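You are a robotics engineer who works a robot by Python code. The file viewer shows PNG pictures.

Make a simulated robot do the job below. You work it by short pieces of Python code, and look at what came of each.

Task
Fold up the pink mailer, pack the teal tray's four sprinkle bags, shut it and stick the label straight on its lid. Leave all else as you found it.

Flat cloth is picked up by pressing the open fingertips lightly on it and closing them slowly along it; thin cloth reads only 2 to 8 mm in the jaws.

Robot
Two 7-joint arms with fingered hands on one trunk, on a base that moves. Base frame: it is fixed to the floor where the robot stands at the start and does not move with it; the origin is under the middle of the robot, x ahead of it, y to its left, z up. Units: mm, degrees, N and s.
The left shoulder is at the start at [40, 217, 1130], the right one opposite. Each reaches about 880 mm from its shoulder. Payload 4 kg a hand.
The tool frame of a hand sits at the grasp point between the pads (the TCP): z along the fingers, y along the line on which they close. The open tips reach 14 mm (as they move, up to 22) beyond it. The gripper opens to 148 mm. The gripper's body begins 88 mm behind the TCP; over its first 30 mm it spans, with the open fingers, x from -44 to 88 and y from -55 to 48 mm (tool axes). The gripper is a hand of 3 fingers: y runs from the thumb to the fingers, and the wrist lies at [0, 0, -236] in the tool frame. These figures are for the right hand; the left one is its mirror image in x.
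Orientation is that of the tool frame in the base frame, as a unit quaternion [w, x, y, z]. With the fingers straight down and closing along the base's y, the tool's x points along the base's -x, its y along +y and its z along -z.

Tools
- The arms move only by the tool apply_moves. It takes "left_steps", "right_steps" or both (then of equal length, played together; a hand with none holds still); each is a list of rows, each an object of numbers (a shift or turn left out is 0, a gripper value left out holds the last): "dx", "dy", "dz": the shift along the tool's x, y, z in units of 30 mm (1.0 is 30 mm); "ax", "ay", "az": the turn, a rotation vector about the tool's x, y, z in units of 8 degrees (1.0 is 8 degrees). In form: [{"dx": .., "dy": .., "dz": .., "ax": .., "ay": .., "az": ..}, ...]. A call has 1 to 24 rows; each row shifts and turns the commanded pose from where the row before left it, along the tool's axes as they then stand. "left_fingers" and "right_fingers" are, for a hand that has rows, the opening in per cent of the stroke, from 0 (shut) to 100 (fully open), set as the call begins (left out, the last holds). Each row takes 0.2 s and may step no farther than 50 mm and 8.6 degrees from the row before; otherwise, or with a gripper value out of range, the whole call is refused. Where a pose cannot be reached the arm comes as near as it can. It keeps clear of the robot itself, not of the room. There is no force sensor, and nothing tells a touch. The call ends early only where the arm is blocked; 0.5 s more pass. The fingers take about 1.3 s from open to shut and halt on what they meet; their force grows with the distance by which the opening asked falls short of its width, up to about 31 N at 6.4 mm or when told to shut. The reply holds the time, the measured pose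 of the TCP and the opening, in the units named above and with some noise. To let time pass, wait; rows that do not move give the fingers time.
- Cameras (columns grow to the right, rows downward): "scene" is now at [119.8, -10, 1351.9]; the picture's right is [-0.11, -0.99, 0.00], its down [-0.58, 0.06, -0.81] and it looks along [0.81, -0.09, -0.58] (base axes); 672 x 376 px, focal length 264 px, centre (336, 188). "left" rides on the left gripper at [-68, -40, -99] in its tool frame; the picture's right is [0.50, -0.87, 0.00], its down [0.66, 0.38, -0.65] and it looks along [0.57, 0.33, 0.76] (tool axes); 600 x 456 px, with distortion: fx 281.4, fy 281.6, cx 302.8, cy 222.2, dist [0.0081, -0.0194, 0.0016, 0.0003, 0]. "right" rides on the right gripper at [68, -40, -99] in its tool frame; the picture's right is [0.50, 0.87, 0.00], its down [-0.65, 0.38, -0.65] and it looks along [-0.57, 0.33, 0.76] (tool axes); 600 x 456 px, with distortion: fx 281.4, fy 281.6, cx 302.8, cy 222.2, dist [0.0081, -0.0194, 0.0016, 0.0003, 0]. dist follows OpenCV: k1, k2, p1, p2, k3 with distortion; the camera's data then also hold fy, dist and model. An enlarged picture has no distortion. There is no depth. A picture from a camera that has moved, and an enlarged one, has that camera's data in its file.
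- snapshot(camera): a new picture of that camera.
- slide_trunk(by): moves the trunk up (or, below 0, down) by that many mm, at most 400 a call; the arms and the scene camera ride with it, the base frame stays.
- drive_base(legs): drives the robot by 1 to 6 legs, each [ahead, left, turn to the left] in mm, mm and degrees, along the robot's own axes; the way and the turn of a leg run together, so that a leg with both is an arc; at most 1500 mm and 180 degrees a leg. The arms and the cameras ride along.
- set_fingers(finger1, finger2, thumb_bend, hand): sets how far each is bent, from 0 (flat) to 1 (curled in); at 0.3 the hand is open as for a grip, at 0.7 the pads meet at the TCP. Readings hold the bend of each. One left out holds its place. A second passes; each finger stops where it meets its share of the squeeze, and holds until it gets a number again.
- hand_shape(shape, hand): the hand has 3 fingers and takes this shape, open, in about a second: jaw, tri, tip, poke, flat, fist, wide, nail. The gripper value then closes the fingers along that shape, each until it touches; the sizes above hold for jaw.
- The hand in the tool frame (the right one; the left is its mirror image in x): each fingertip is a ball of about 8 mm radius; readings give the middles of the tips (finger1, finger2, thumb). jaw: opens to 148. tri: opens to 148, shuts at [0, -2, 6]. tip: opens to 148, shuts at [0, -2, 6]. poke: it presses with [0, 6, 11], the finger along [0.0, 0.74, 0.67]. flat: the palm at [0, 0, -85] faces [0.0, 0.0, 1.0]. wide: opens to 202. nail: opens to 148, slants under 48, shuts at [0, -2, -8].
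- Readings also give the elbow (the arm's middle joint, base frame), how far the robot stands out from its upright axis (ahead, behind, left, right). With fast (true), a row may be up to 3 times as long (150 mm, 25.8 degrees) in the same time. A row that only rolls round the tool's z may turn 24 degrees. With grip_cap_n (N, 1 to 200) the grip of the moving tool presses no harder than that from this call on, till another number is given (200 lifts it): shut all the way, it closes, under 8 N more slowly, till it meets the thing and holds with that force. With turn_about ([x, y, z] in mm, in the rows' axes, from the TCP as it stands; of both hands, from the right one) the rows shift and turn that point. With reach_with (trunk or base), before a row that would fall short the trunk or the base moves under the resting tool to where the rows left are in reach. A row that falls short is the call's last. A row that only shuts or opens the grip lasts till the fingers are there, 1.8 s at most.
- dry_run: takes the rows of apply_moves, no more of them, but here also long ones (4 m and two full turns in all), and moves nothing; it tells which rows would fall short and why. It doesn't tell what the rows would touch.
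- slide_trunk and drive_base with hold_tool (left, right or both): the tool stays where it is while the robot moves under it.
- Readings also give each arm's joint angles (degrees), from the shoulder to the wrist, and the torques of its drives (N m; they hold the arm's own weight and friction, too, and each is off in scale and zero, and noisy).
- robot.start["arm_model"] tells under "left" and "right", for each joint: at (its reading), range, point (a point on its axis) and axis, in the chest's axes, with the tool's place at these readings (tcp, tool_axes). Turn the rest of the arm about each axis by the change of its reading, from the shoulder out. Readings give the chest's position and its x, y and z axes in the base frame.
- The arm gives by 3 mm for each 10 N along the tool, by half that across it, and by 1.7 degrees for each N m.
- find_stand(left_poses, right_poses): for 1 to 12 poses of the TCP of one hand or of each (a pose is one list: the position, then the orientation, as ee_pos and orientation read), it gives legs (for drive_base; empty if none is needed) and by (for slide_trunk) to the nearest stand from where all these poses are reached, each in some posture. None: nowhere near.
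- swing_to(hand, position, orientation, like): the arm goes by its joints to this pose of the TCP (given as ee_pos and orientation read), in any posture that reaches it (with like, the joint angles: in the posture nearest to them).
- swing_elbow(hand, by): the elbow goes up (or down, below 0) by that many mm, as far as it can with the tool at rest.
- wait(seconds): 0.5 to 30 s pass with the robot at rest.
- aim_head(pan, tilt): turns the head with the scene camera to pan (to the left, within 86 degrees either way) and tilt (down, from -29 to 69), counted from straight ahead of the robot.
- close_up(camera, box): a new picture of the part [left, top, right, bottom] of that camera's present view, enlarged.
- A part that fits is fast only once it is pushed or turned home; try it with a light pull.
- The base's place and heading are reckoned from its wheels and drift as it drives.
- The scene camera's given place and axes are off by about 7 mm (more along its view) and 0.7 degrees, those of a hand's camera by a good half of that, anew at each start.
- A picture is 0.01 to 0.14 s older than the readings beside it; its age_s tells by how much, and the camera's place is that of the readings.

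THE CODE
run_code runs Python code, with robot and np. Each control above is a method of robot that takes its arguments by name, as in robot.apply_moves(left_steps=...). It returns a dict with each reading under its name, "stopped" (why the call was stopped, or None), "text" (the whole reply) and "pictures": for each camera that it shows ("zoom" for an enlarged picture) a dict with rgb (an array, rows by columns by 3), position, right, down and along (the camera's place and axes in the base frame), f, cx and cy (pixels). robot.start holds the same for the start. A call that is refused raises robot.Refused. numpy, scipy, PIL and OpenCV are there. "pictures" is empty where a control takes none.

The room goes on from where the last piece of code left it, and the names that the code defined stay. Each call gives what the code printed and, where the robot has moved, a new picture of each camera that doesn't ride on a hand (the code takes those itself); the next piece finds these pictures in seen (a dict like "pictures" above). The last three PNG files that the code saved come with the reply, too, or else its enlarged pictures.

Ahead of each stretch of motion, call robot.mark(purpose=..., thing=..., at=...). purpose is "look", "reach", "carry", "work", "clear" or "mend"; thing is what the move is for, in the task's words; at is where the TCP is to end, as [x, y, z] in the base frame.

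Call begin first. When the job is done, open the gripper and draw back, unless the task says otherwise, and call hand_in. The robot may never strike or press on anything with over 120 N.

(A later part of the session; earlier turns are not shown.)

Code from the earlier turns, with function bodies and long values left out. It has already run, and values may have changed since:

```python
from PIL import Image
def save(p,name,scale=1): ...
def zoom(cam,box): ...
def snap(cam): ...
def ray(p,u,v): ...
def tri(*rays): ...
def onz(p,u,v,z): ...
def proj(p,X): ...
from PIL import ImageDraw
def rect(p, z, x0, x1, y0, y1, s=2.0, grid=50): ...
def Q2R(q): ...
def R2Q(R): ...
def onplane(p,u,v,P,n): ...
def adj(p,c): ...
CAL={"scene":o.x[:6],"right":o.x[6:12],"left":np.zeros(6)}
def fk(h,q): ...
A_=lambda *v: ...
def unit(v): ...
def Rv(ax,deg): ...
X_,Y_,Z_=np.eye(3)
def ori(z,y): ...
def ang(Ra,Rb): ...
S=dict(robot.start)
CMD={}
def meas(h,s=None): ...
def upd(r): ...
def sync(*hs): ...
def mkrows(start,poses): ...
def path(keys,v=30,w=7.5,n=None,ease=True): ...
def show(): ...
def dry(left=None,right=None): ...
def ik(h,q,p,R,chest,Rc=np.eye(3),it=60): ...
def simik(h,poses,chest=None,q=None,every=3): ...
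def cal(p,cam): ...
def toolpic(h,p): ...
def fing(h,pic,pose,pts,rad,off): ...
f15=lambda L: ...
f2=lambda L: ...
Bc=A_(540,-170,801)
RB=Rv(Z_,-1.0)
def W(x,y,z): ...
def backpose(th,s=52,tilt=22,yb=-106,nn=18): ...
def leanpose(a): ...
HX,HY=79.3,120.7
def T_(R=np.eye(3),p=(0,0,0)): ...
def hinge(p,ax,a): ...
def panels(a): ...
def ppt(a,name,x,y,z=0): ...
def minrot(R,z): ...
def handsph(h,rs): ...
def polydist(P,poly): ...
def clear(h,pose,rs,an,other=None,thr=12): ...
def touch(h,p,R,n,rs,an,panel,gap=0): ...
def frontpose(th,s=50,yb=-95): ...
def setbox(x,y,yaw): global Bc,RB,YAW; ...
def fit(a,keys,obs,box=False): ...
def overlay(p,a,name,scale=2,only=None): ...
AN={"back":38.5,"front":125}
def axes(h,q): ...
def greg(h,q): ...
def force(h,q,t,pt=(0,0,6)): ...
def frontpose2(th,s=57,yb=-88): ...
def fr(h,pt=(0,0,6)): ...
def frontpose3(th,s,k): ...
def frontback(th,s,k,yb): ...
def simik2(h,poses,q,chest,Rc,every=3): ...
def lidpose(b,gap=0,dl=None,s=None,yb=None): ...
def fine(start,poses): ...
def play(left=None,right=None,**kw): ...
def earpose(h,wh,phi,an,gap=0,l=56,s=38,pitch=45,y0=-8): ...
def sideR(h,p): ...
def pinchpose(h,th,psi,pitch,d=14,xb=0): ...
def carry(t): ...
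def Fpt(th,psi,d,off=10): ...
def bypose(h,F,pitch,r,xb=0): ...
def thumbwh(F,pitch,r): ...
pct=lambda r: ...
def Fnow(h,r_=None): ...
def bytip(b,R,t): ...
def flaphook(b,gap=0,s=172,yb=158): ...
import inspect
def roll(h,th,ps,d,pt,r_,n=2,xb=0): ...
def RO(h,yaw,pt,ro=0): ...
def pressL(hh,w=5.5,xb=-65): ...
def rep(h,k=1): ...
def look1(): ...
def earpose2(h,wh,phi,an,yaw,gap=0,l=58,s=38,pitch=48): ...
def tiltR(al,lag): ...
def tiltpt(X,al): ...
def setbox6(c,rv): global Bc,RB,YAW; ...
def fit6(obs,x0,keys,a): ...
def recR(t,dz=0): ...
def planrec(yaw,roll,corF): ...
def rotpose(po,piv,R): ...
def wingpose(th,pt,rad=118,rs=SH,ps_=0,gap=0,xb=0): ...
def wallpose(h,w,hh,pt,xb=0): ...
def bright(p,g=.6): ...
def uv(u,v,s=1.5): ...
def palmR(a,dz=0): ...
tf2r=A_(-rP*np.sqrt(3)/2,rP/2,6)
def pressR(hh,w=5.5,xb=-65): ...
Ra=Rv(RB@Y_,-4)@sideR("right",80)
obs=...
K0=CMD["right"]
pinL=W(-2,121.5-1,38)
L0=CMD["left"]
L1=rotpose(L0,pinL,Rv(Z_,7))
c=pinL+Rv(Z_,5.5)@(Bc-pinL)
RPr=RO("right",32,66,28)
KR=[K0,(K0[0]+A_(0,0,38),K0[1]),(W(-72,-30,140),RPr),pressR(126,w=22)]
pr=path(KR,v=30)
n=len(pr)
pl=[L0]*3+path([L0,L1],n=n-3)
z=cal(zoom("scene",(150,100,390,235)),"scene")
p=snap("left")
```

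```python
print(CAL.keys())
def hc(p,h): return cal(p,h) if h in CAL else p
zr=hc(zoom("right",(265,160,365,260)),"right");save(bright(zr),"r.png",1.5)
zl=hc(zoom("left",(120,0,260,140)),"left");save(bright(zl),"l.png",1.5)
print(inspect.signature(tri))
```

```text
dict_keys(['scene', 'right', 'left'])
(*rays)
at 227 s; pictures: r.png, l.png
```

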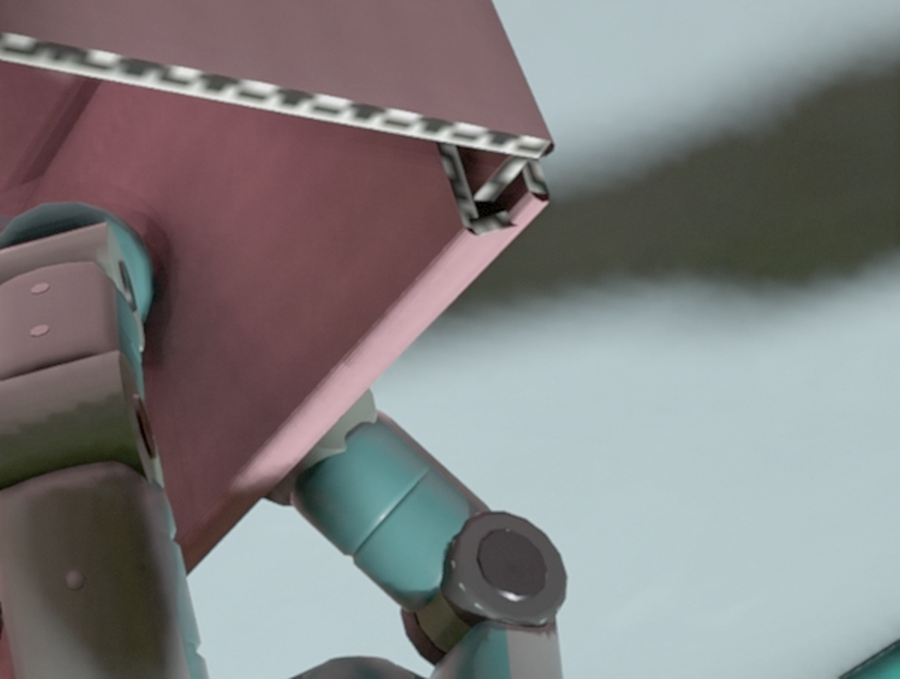

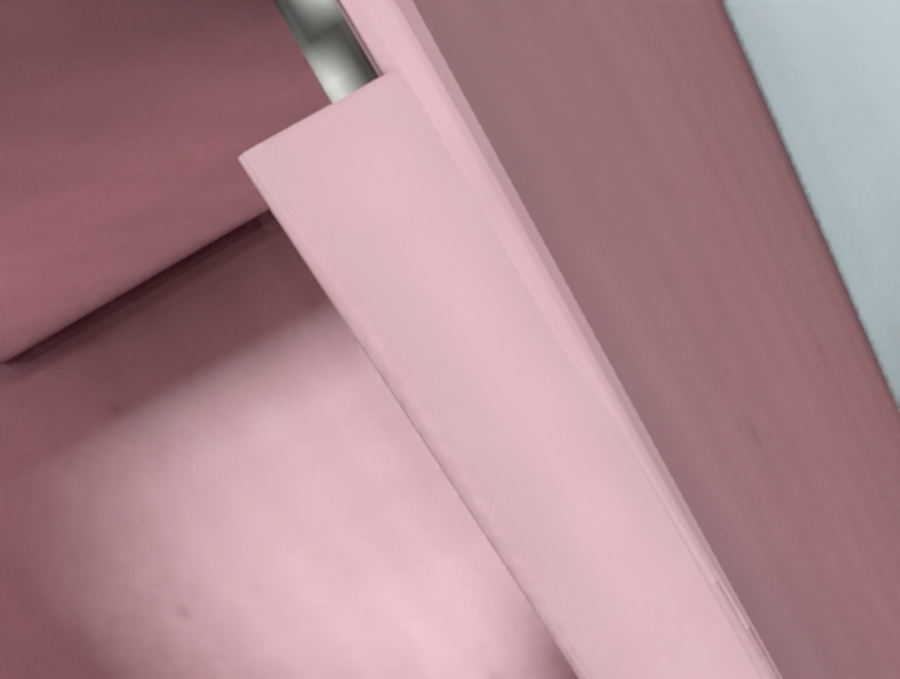

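```python
X=tri(ray(zr,*uv(467,233)),ray(zl,*uv(240,157)));print(X)
for zz_ in (876,878,880):
    print(zz_,onz(zr,*uv(467,233),zz_),onz(zr,*uv(235,480),zz_),"|",onz(zl,*uv(240,157),zz_),onz(zl,*uv(580,676),zz_))
P,R=meas("right");print(P+R@np.array(S["right_fingertips"][1]), CMD["right"][0]+CMD["right"][1]@tf2r)
print(W(-77,115.5,77))
```

```text
(array([495.2,  63.5, 879.4]), [0.9390491634611093, 0.9390491634610072])
876 [500.2  66.6 876. ] [551.4  64.7 876. ] | [494.2  62.6 876. ] [518.8  62.1 876. ]
878 [497.8  64.5 878. ] [548.   62.7 878. ] | [494.4  63.5 878. ] [518.3  63.  878. ]
880 [495.4  62.5 880. ] [544.7  60.6 880. ] | [494.5  64.5 880. ] [517.7  64.  880. ]
[505.5  45.9 928.8] [508.5  44.2 927. ]
[496.4  60.1 878. ]
at 227 s; pictures: none, as the robot has not moved
```

```python
setbox(569.2,-53.9,-1.5)
robot.mark(purpose="work",thing="pink mailer's left inner wall, press tabs home",at=list(pressR(65)[0]))
r=play(right=[pressR(112,w=11),pressR(96,w=7.7),pressR(85,w=7.7),pressR(77,w=8.2)],rf=pct(52),grip_cap_n=200,quiet=True);rep("right");print(Fnow("left"),fr("left"))
def look2():
    p=zoom("right",(240,200,340,300));save(bright(p),"r.png",1.5)
    p=snap("left");save(bright(p),"l.png",1.2)
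look2()
```

```text
[-67.3 115.7  84.6] [-45.8  28.4   4.6] F [ 1.5  2.8 -8.2] err [-2.6  0.9  4.6]
[array([ 8.6, 38.7,  1.3]), array([-11.7,  36.3,  -0.8])] [-1.4  0.1  1. ]
at 228 s; pictures: scene, r.png, l.png
```

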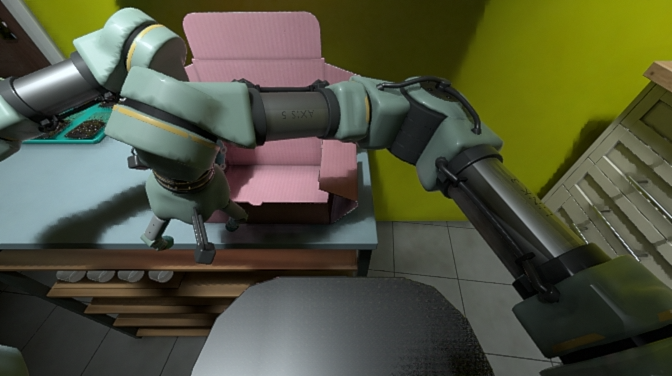

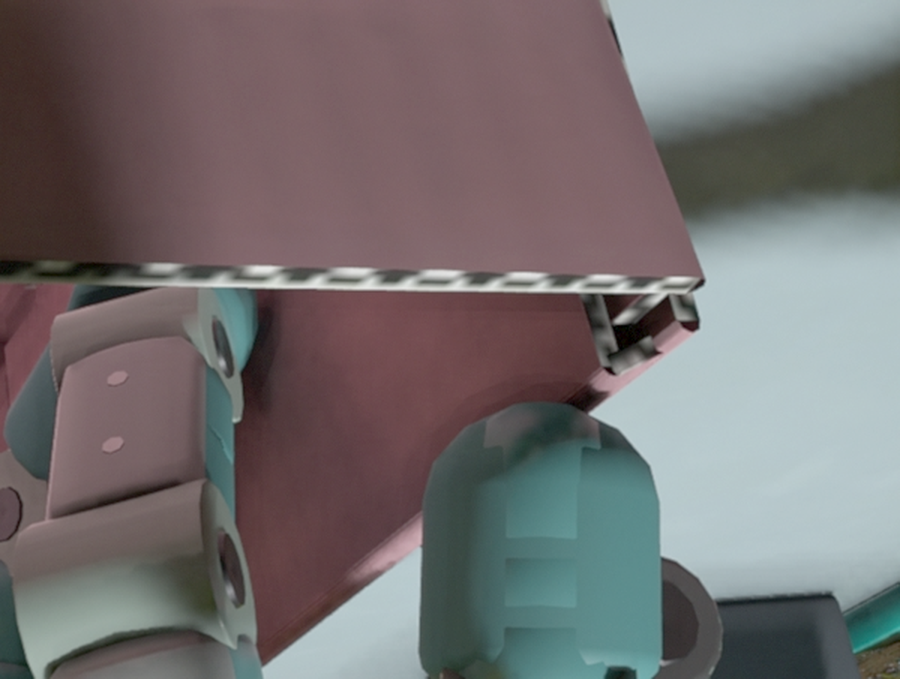

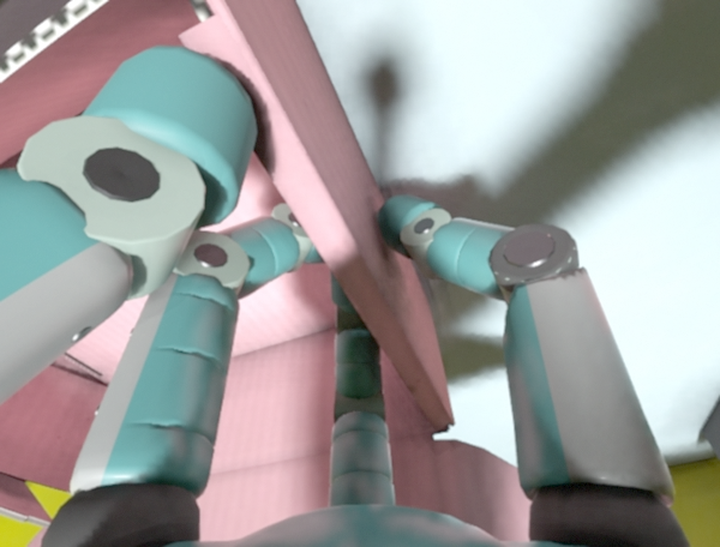

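```python
r=play(right=[pressR(70,w=9.5),pressR(64,w=10.2)],quiet=True);rep("right");print(Fnow("left"),fr("left"))
p=zoom("right",(240,200,340,300));save(bright(p),"r0.png",1.5)
f=fr("right",tf2r)
if abs(f[2])>15:
    r=play(right=[pressR(57,w=10.2)],quiet=True);rep("right");print(Fnow("left"),fr("left"))
look2()
```

```text
[-68.  122.8  82.8] [-47.   37.    5.2] F [  4.    1.4 -19.6] err [-3.7  2.  11. ]
[array([ 8.3, 39.5,  2.2]), array([-12. ,  35.6,  -0.7])] [-2.8 -1.8  1.8]
[-66.6 121.7  81.3] [-47.4  34.8   4.9] F [  3.9   0.7 -28.8] err [-2.2  3.3 15.6]
[array([ 8.7, 39.3,  2.1]), array([-11.6,  35.4,  -0.8])] [-3.6 -1.   3.1]
at 230 s; pictures: scene, r0.png, r.png, l.png
```

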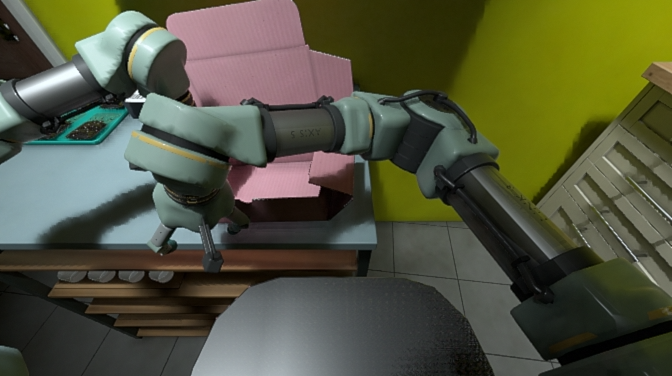

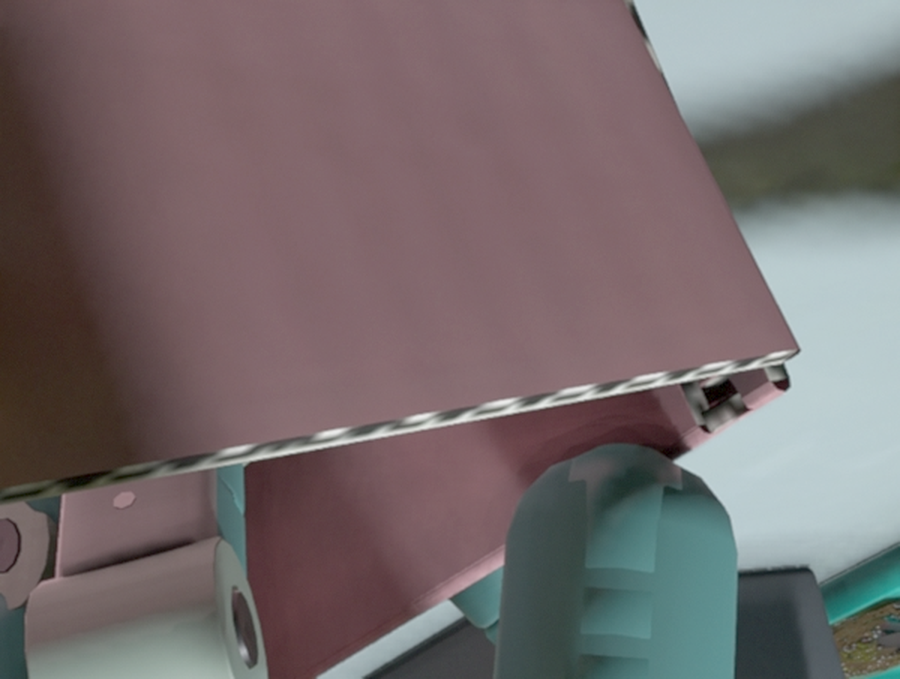

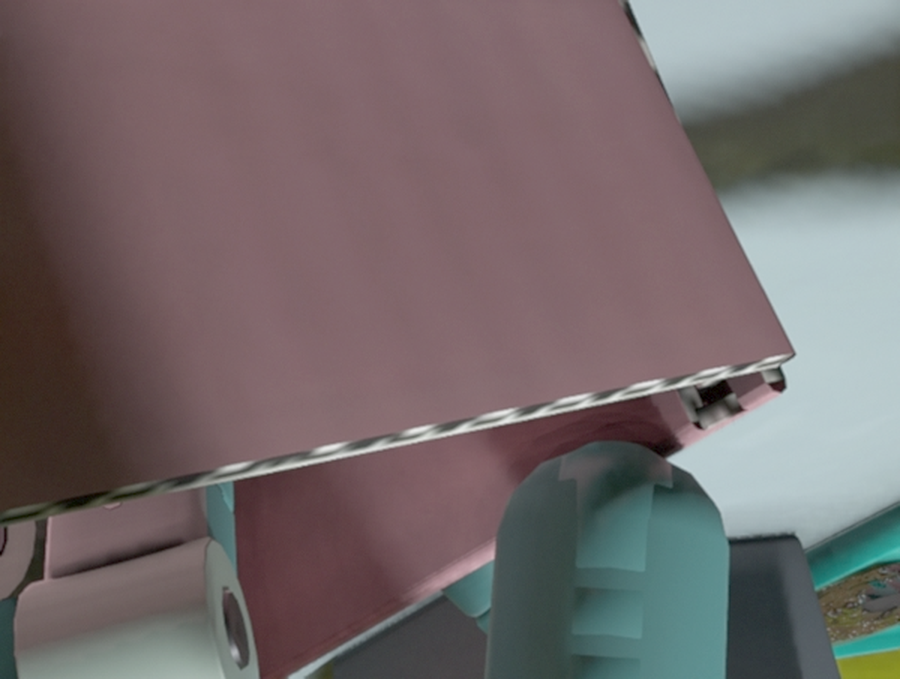

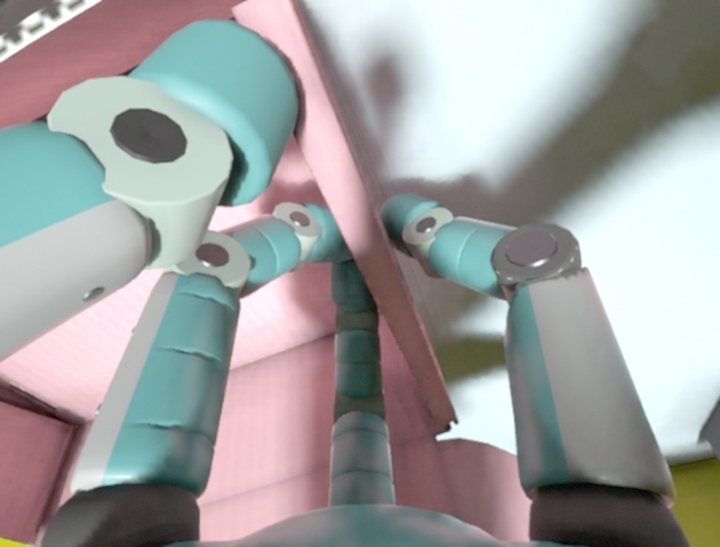

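```python
r=play(right=[pressR(70,w=11),pressR(82,w=10),pressR(98,w=10)],quiet=True);rep("right");print(Fnow("left"),fr("left"))
look2()
p=zoom("right",(200,150,340,290));save(bright(p),"r2.png",1.5)
```

```text
[-68.  109.1  96.1] [-44.1  24.    6.2] F [-1.2 -0.   1.2] err [-2.1 -0.7 -0.8]
[array([11.4, 39.9,  2.8]), array([-9. , 38.2, -0.6])] [ 0.2  0.3 -0.8]
at 231 s; pictures: scene, r.png, l.png, r2.png
```

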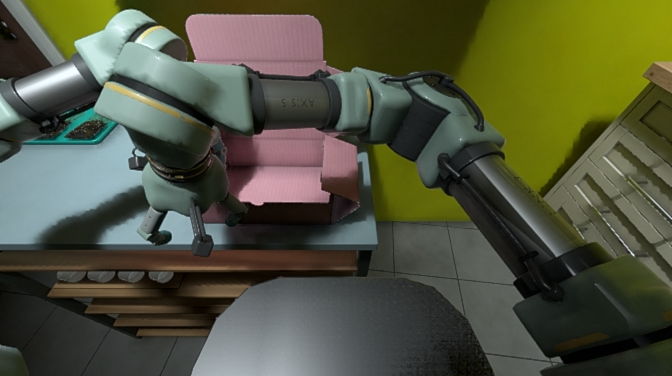

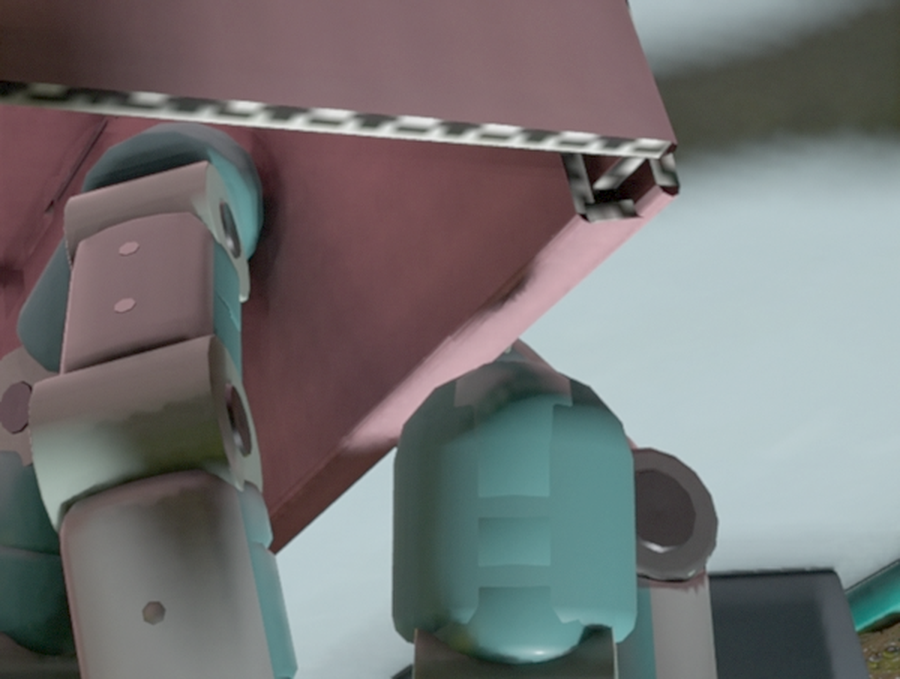

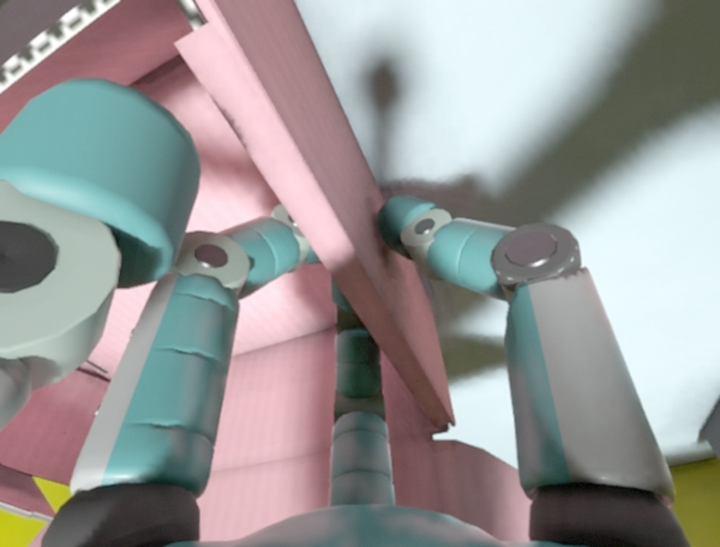

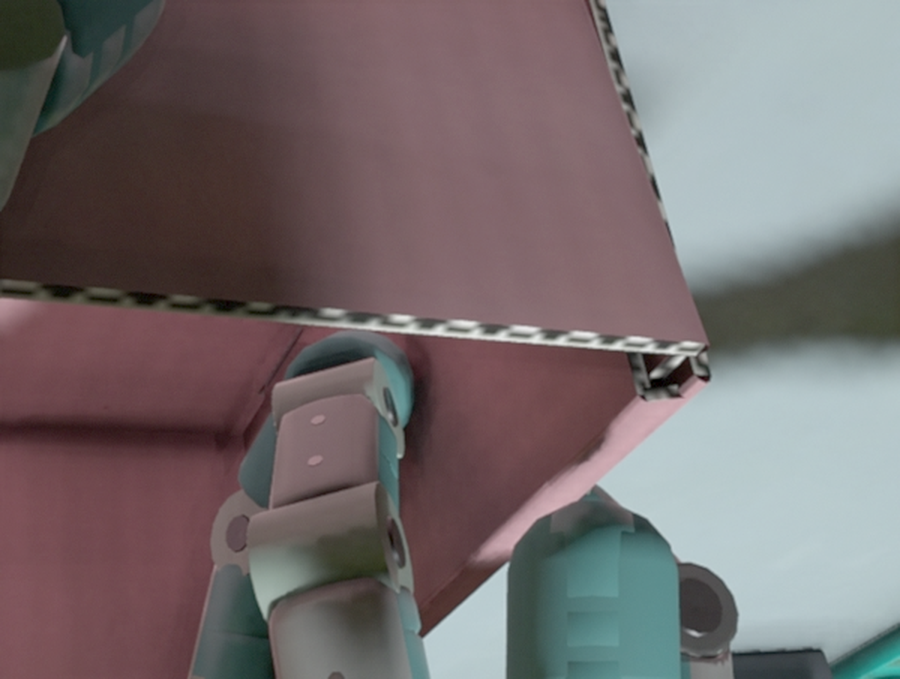

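```python
robot.mark(purpose="work",thing="pink mailer's left inner wall, check that the tabs hold",at=list(CMD["left"][0]))
L2=(CMD["left"][0]+A_(0,-2,0),CMD["left"][1])
r=play(left=[L2,L2],lf=pct(30),quiet=True);print(Fnow("left"),S["left_opening"])
p=snap("left");save(bright(p),"l.png",1.2)
p=zoom("right",(200,170,340,310));save(bright(p),"r2.png",1.5)
```

```text
[array([17.1, 38.5,  1.8]), array([-17.7,  36.9,  -3. ])] 32.8
at 232 s; pictures: scene, l.png, r2.png
```

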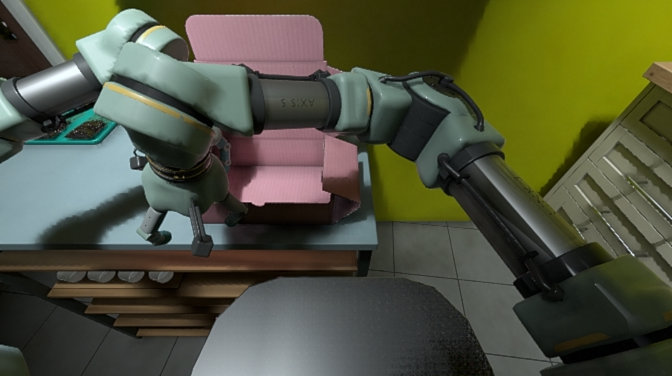

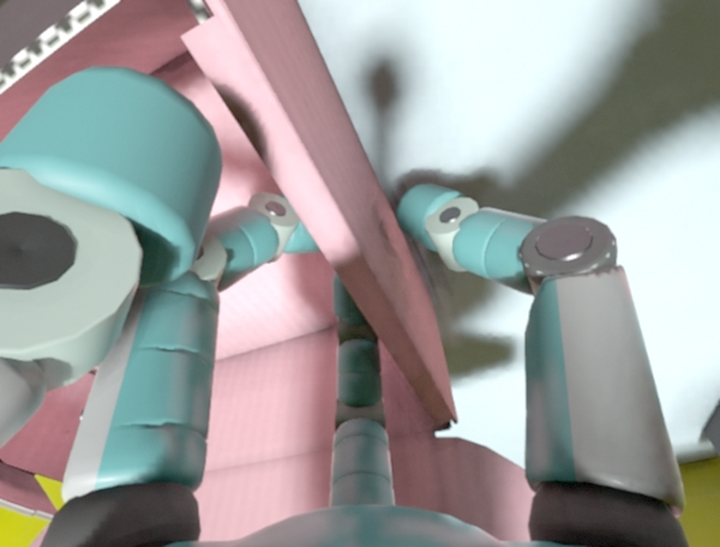

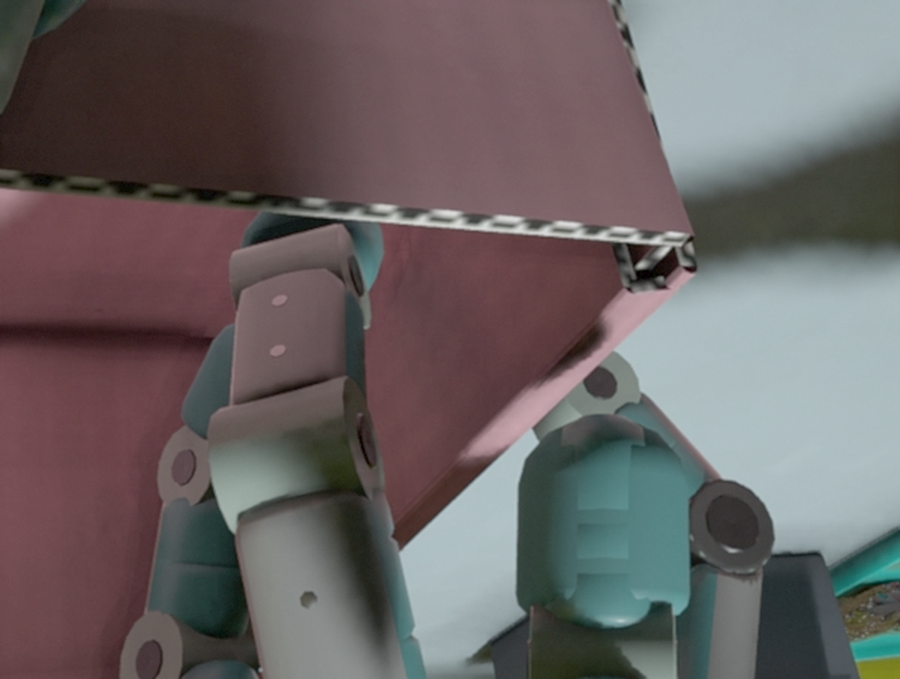

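```python
z=cal(zoom("scene",(290,120,390,235)),"scene")
AN.update(oR=45,iR=108,oL=90,iL=180)
overlay(z,AN,"z.png",2)
print(Fnow("left"))
```

```text
[array([17.1, 38.5,  1.8]), array([-17.7,  36.9,  -3. ])]
at 232 s; pictures: z.png
```

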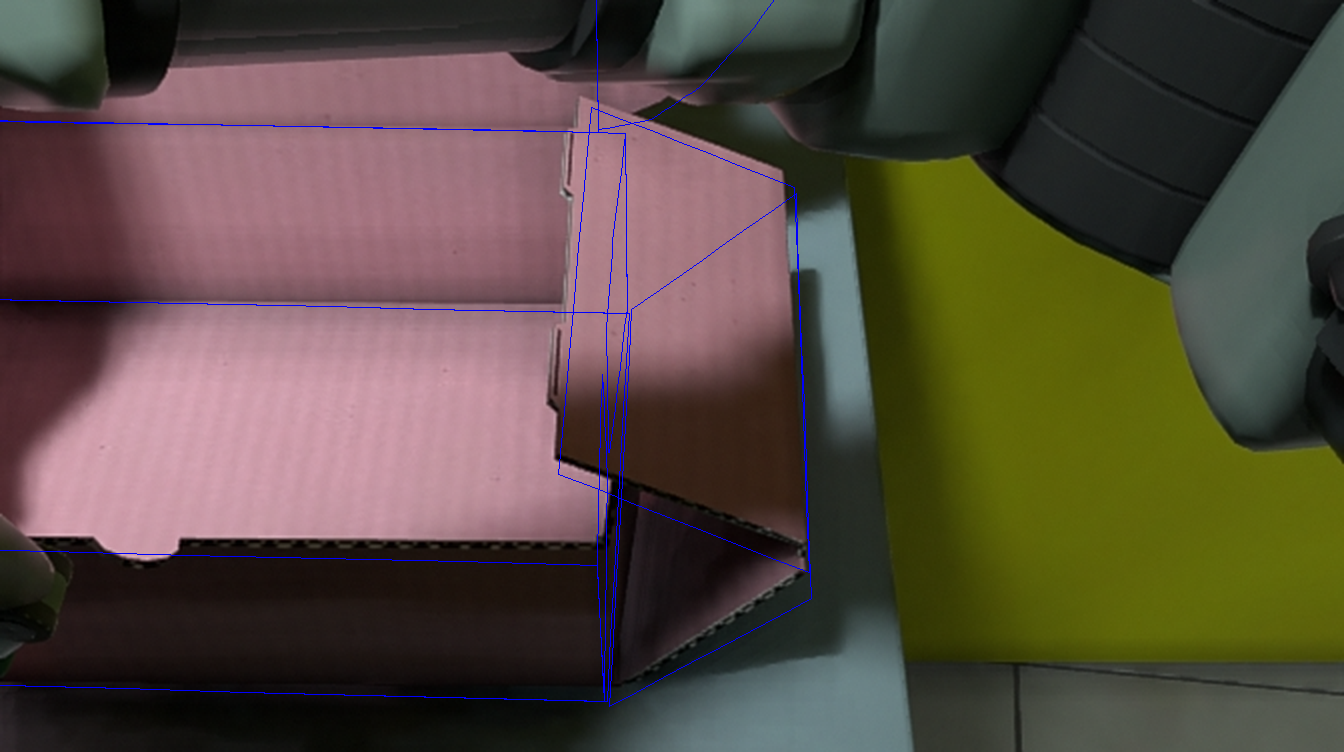

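```python
setbox(572.3,-54,-0.3);AN.update(oR=47,iR=108,feR=87,beR=87,front=86,back=85)
def thumbpose(h,w,hh,pt,r_,xb=0):
    sg=1 if h=="left" else -1;R=sideR(h,pt)
    return W(xb,sg*(121.5-w),hh)-R@A_(0,-r_,6),R
K0=CMD["right"]
T0=thumbpose("right",-66,29,43,66,2)
KR=[K0,(W(-108,70,115),K0[1]),(W(-70,-50,140),RO("right",15,58,12)),thumbpose("right",-76,72,46,66,0),T0]
pr=path(KR,v=36)
for i,po in enumerate(pr): print(i,RB.T@(po[0]-Bc),clear("right",po,(55,)*3 if i<2 else (66,)*3,AN,other=("left",meas("left"),(28,28,28))))
P2_=[]
for th,pt,r_ in ((47,43,66),(60,45,62),(72,49,56),(84,53,51)):
    t=np.radians(th);rad=54
    w=-1-rad*np.cos(t)-10.5*np.sin(t);hh=-1+rad*np.sin(t)-10.5*np.cos(t)
    po=thumbpose("right",w,hh,pt,r_,2);a=dict(AN);a.update(oR=th,iR=108)
    print(th,round(w),round(hh),clear("right",po,(r_,)*3,a,thr=16));P2_.append(po)
dry(right=pr+P2_)
```

```text
0 [-110.3   82.1  101.6] hand:9(f2m/palm)
1 [-105.8   59.9  119.7] hand:6(f2d/palm)
2 [-98.1  30.2 129.3] hand:14(f2T/palm)
3 [-87.7  -3.3 136.1] 
4 [-75.7 -36.5 139.6] iR:7(thd)
5 [-60.9 -67.8 139.6] iR:-1(thT)
6 [ -38.5 -103.8  137. ] iR:8(thT)
7 [ -15.7 -135.8  132. ] 
8 [  -1.3 -153.3  124.5] 
9 [   1.6 -152.   101.8] oR:10(thT)
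10 [   2.  -146.9   81.4] iR:2(f1T)
47 -46 31 oR:1(thT) iR:3(f1T)
60 -37 41 oR:1(thT) iR:9(f1T)
72 -28 47 feR:15(thT) beR:14(thT) oR:0(thT) iR:13(f1T)
84 -17 52 feR:6(thT) beR:4(thT) oR:-0(thT) iR:16(f1T)
every row is in reach
right fingertips at the last pose, as now bent (base frame): [[527.0, -131.0, 900.0], [617.0, -132.0, 899.0], [571.0, -194.0, 853.0]]
at 232 s; pictures: scene
```

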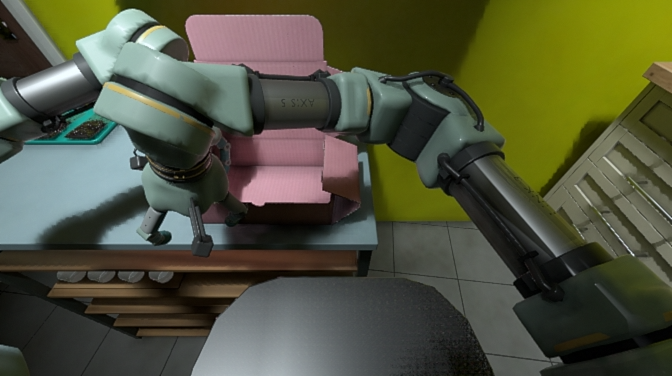

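```python
T0=thumbpose("right",-64,32,40,66,2)
KR=[K0,(W(-125,55,112),K0[1]),(W(-78,-50,156),RO("right",15,58,12)),thumbpose("right",-77,78,44,66,0),T0]
pr=path(KR,v=36)
for i,po in enumerate(pr):
    s=clear("right",po,(60,)*3 if i<1 else (66,)*3,AN,other=("left",meas("left"),(28,28,28)))
    if s: print(i,s)
L3=(CMD["left"][0]+A_(0,-5,0),CMD["left"][1])
robot.mark(purpose="mend",thing="pink mailer's right side wall, fold it up again",at=list(P2_[-1][0]))
r=play(right=pr,left=[CMD["left"]]*3+[L3],rf=pct(66),quiet=True)
z=cal(zoom("scene",(150,100,410,246)),"scene");overlay(z,AN,"z0.png",2)
print(Fnow("right"),Fnow("left"))
```

```text
0 hand:12(f2T/f1p)
1 hand:17(f2T/f1p)
2 hand:31(f2T/palm)
9 oR:9(thT) iR:12(thT)
10 iR:9(f1T)
[array([ -3. , 108.7,  -2. ]), array([-65.3,  32.9,  -2.8])] [array([25.7, 37.4,  2.8]), array([-19.4,  36.7,  -2.5])]
at 235 s; pictures: scene, z0.png
```

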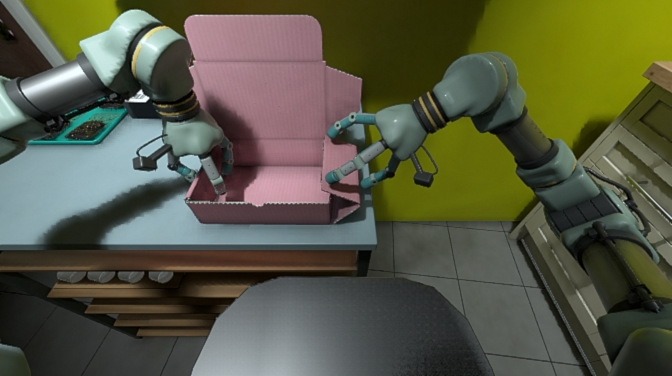

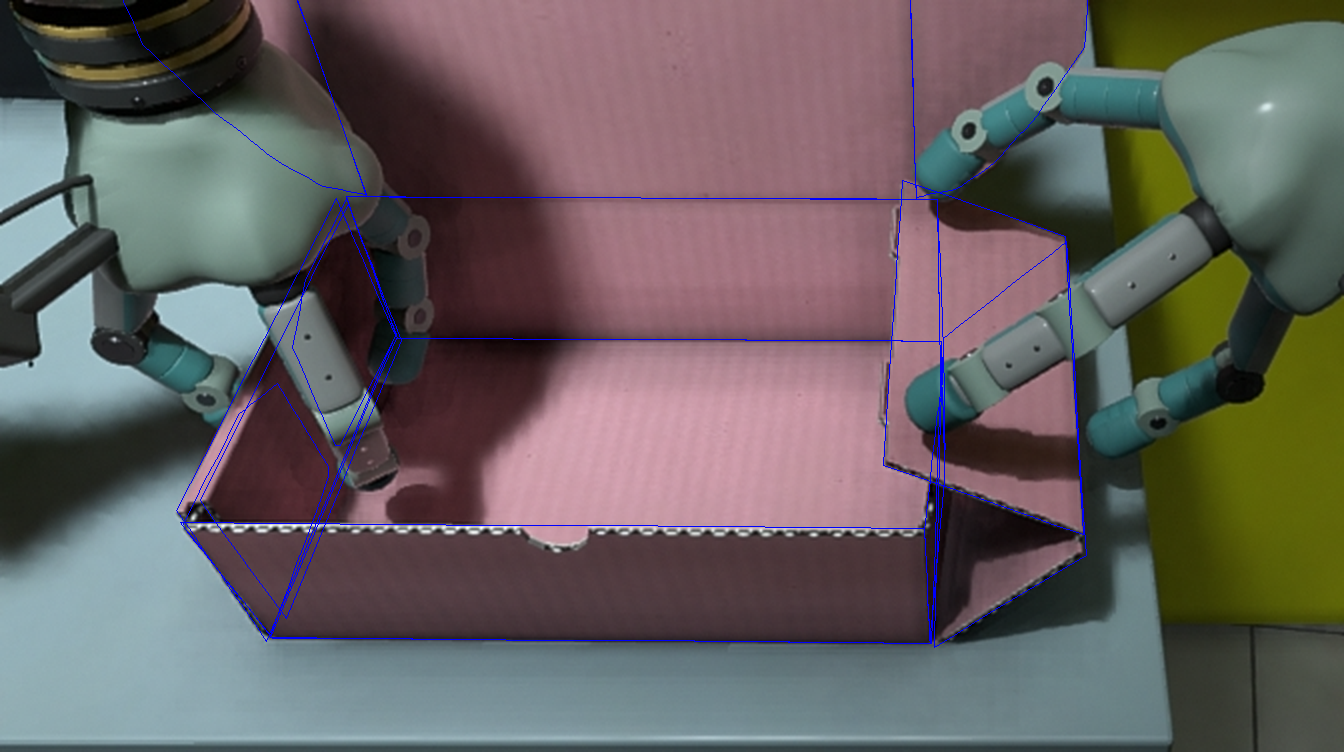

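```python
L4=(CMD["left"][0]+A_(0,-8,0),CMD["left"][1])
r=play(right=P2_,left=[L4]*4,rf=pct(51),quiet=True)
print(fr("right",(0,-50,6)),Fnow("right"),S["right_opening"])
AN.update(oR=84,iR=108)
z=cal(zoom("scene",(150,100,410,246)),"scene");overlay(z,AN,"z0.png",2)
p=snap("right");save(bright(p),"r.png",1.2)
```

```text
[0.1 1.2 0.8] [array([42. , 97.4, -0.3]), array([-20.7,  50. ,  -0.7])] 85.9
at 236 s; pictures: scene, z0.png, r.png
```

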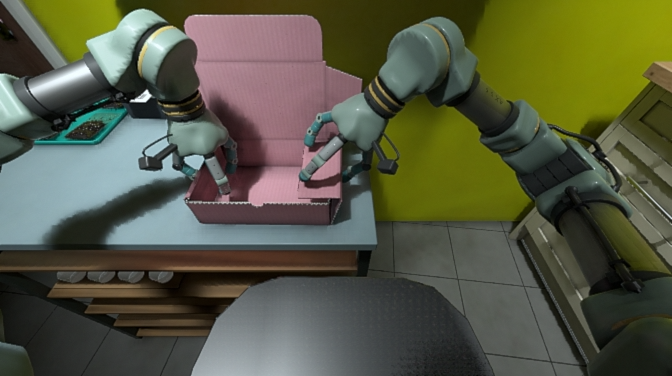

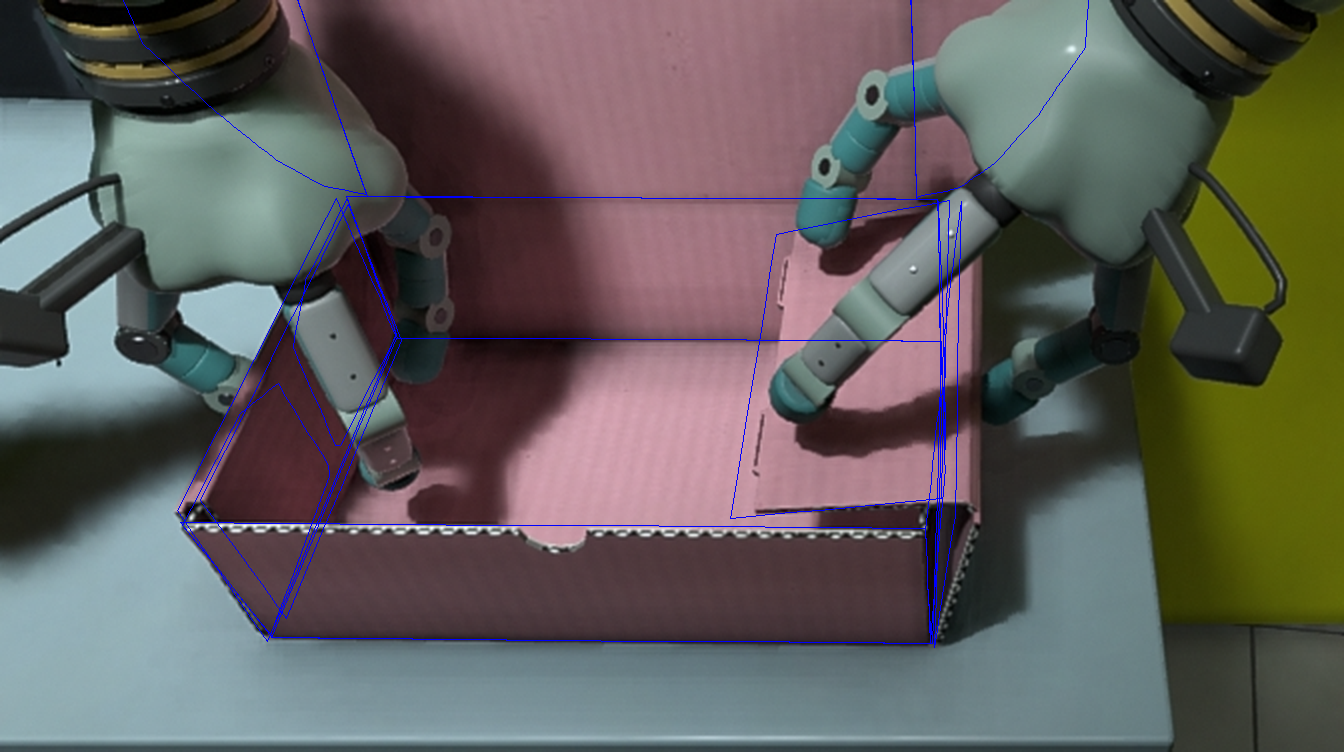

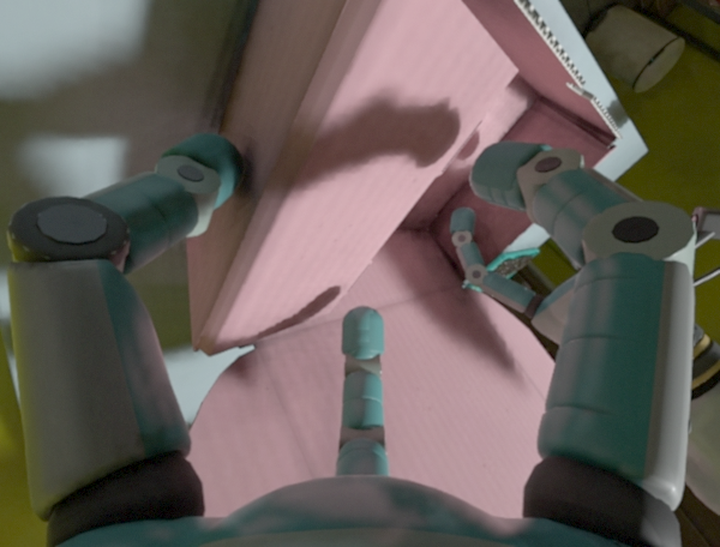

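```python
r=play(right=[thumbpose("right",-11,46,59,49,2),thumbpose("right",-10,39,67,46,2)],rf=pct(46),grip_cap_n=9,quiet=True)
f=fr("right");print(f,Fnow("right"),S["right_opening"])
if np.linalg.norm(f)<10:
    r=play(right=path([CMD["right"],wallpose("right",17,45,79,2)],n=2,ease=False),rf=pct(35),quiet=True)
    f=fr("right");print(f,Fnow("right"),S["right_opening"])
if np.linalg.norm(f)<10:
    r=play(right=path([CMD["right"],wallpose("right",9.5,40,88,2)],n=2,ease=False),rf=pct(24),quiet=True)
    f=fr("right");print(f,Fnow("right"),S["right_opening"])
if np.linalg.norm(f)<10:
    po=wallpose("right",7.5,39,90,2)
    r=play(right=[po]*3,rf=0,quiet=True)
    f=fr("right");print(f,Fnow("right"),S["right_opening"])
AN.update(oR=90,iR=180)
z=cal(zoom("scene",(150,100,410,246)),"scene");overlay(z,AN,"z0.png",2)
p=zoom("left",(0,220,120,340));save(bright(p),"l.png",1.5)
```

```text
[-0.1  2.6 -0.6] [array([52. , 65.2, -1.9]), array([-11.9,  38.5,  -1.5])] 75.0
[-0.2  1.3  0.6] [array([29. , 45.2, -0.8]), array([-13.5,  34.9,  -0.5])] 50.3
[-0.2  1.9 -0. ] [array([15.6, 38.3, -0.8]), array([-11.3,  35.9,  -0.8])] 30.9
[-0.3  1.9  0.3] [array([12.5, 37.2, -0.6]), array([-8.5, 35. , -0.5])] 21.3
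at 241 s; pictures: scene, z0.png, l.png
```

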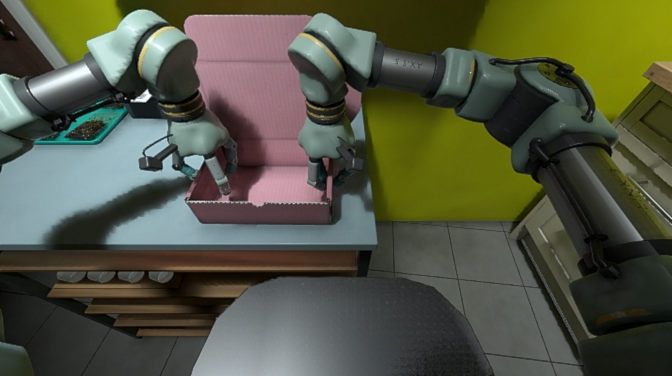

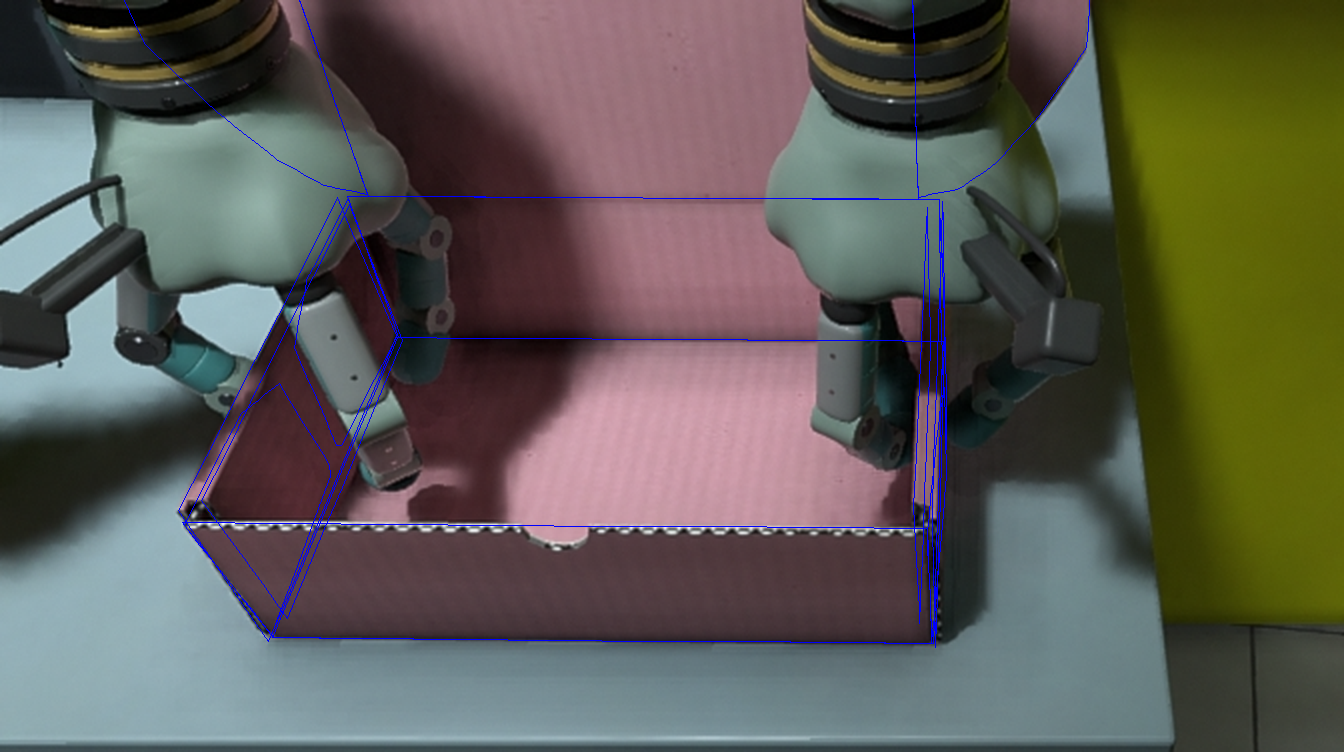

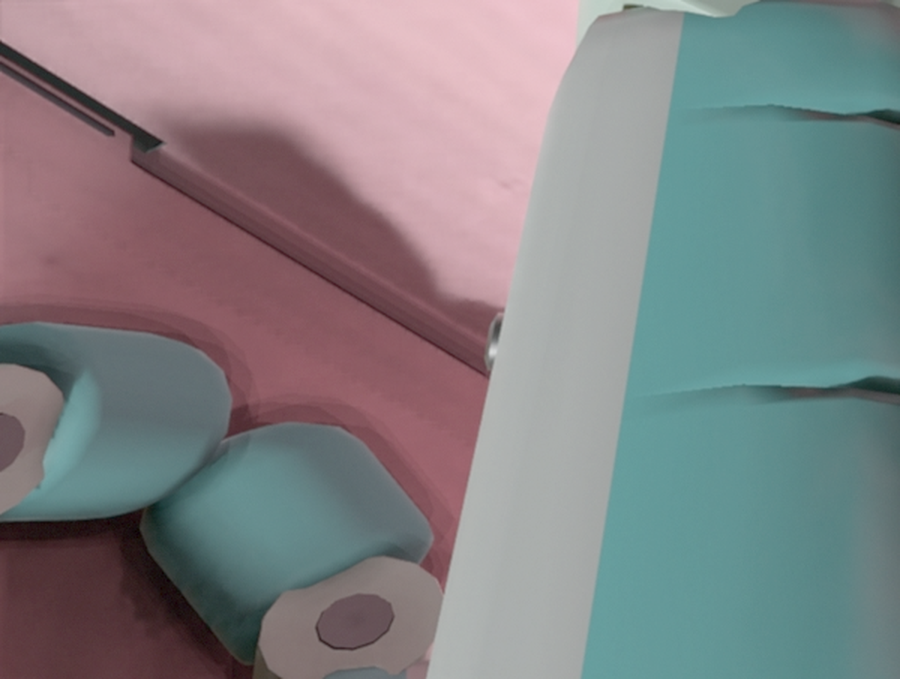

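```python
RP=RO("left",32,66,28);rP=52;tf2=A_(rP*np.sqrt(3)/2,rP/2,6)
K0=CMD["left"]
KL=[K0,(K0[0]+A_(0,9,14),K0[1]),(K0[0]+A_(-4,9,72),K0[1]),(W(-72,30,142),RP),pressL(122,w=12),pressL(100,w=5.5)]
pl=path(KL,v=32)
for i,po in enumerate(pl):
    s=clear("left",po,(52,)*3 if i else (35,)*3,AN,other=("right",meas("right"),(8,8,14)))
    print(i,RB.T@(po[0]-Bc),s)
dry(pl)
```

```text
0 [  2.5 109.8  52.8] iL:8(f2T)
1 [  1.3 109.9  86.5] 
2 [ -1.7 109.8 112.8] 
3 [-15.1  98.7 125.5] 
4 [-38.9  74.1 135.4] 
5 [-62.6  45.  141.1] 
6 [-77.7  18.1 141.6] 
7 [-90.6 -13.7 137.7] hand:37(f2T/palm)
8 [-101.7  -46.9  130.2] hand:13(f2T/palm)
9 [-109.1  -74.6  119.5] hand:6(f2d/palm)
10 [-111.   -90.5  104.1] hand:10(f2m/palm)
11 [-111.   -94.4   87.5] hand:11(f2K/palm)
every row is in reach
left fingertips at the last pose, as now bent (base frame): [[436.0, -165.0, 884.0], [486.0, -160.0, 893.0], [459.0, -121.0, 872.0]]
at 241 s; pictures: scene
```

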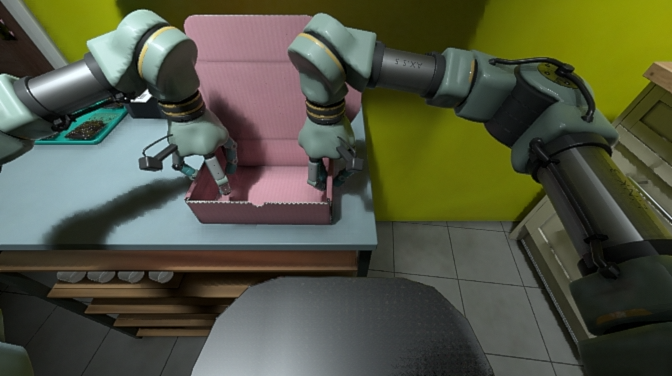

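```python
robot.mark(purpose="reach",thing="pink mailer's right inner wall, to press its top",at=list(pl[-1][0]))
r=play(left=pl,lf=pct(52),grip_cap_n=200)
print(Fnow("right"))
z=cal(zoom("scene",(300,160,360,210)),"scene")
P,R=meas("left");tp=P+R@np.array(S["left_fingertips"][1]);print(tp,RB.T@(tp-Bc))
im=Image.fromarray(bright(z,.7)["rgb"]).resize((z["rgb"].shape[1]*2,z["rgb"].shape[0]*2),Image.LANCZOS);d=ImageDraw.Draw(im)
u=(proj(z,tp)[0]+.5)*2;d.ellipse([u[0]-4,u[1]-4,u[0]+4,u[1]+4],fill="red")
for w in (-5,0,5,10):
    a=(proj(z,W(-77,-121.5+w,77))[0]+.5)*2;b=(proj(z,W(-65,-121.5+w,77))[0]+.5)*2;d.line([*a,*b],fill="yellow");d.text(tuple(a),str(w),fill="yellow")
im.save("z.png")
p=zoom("left",(260,200,360,300));save(bright(p),"l.png",1.5)
```

```text
left at [ 458.  -145.6  887.8] err [-2.8  2.2 -0.7] rot err 0.4 open 87.9 q [  86.   29.  -59.  141. -130.  120.  163.]
right at [ 571.2 -168.4  840.2] err [-2.5 -0.4  0.2] rot err 0.4 open 20.3 q [  94.   10.  -82.   95. -128.  122.  134.]
[array([12.2, 37.1, -0.5]), array([-8.9, 35.1, -0.6])]
[ 504.  -167.5  900.3] [ -67.7 -113.9   99.3]
at 243 s; pictures: scene, z.png, l.png
```

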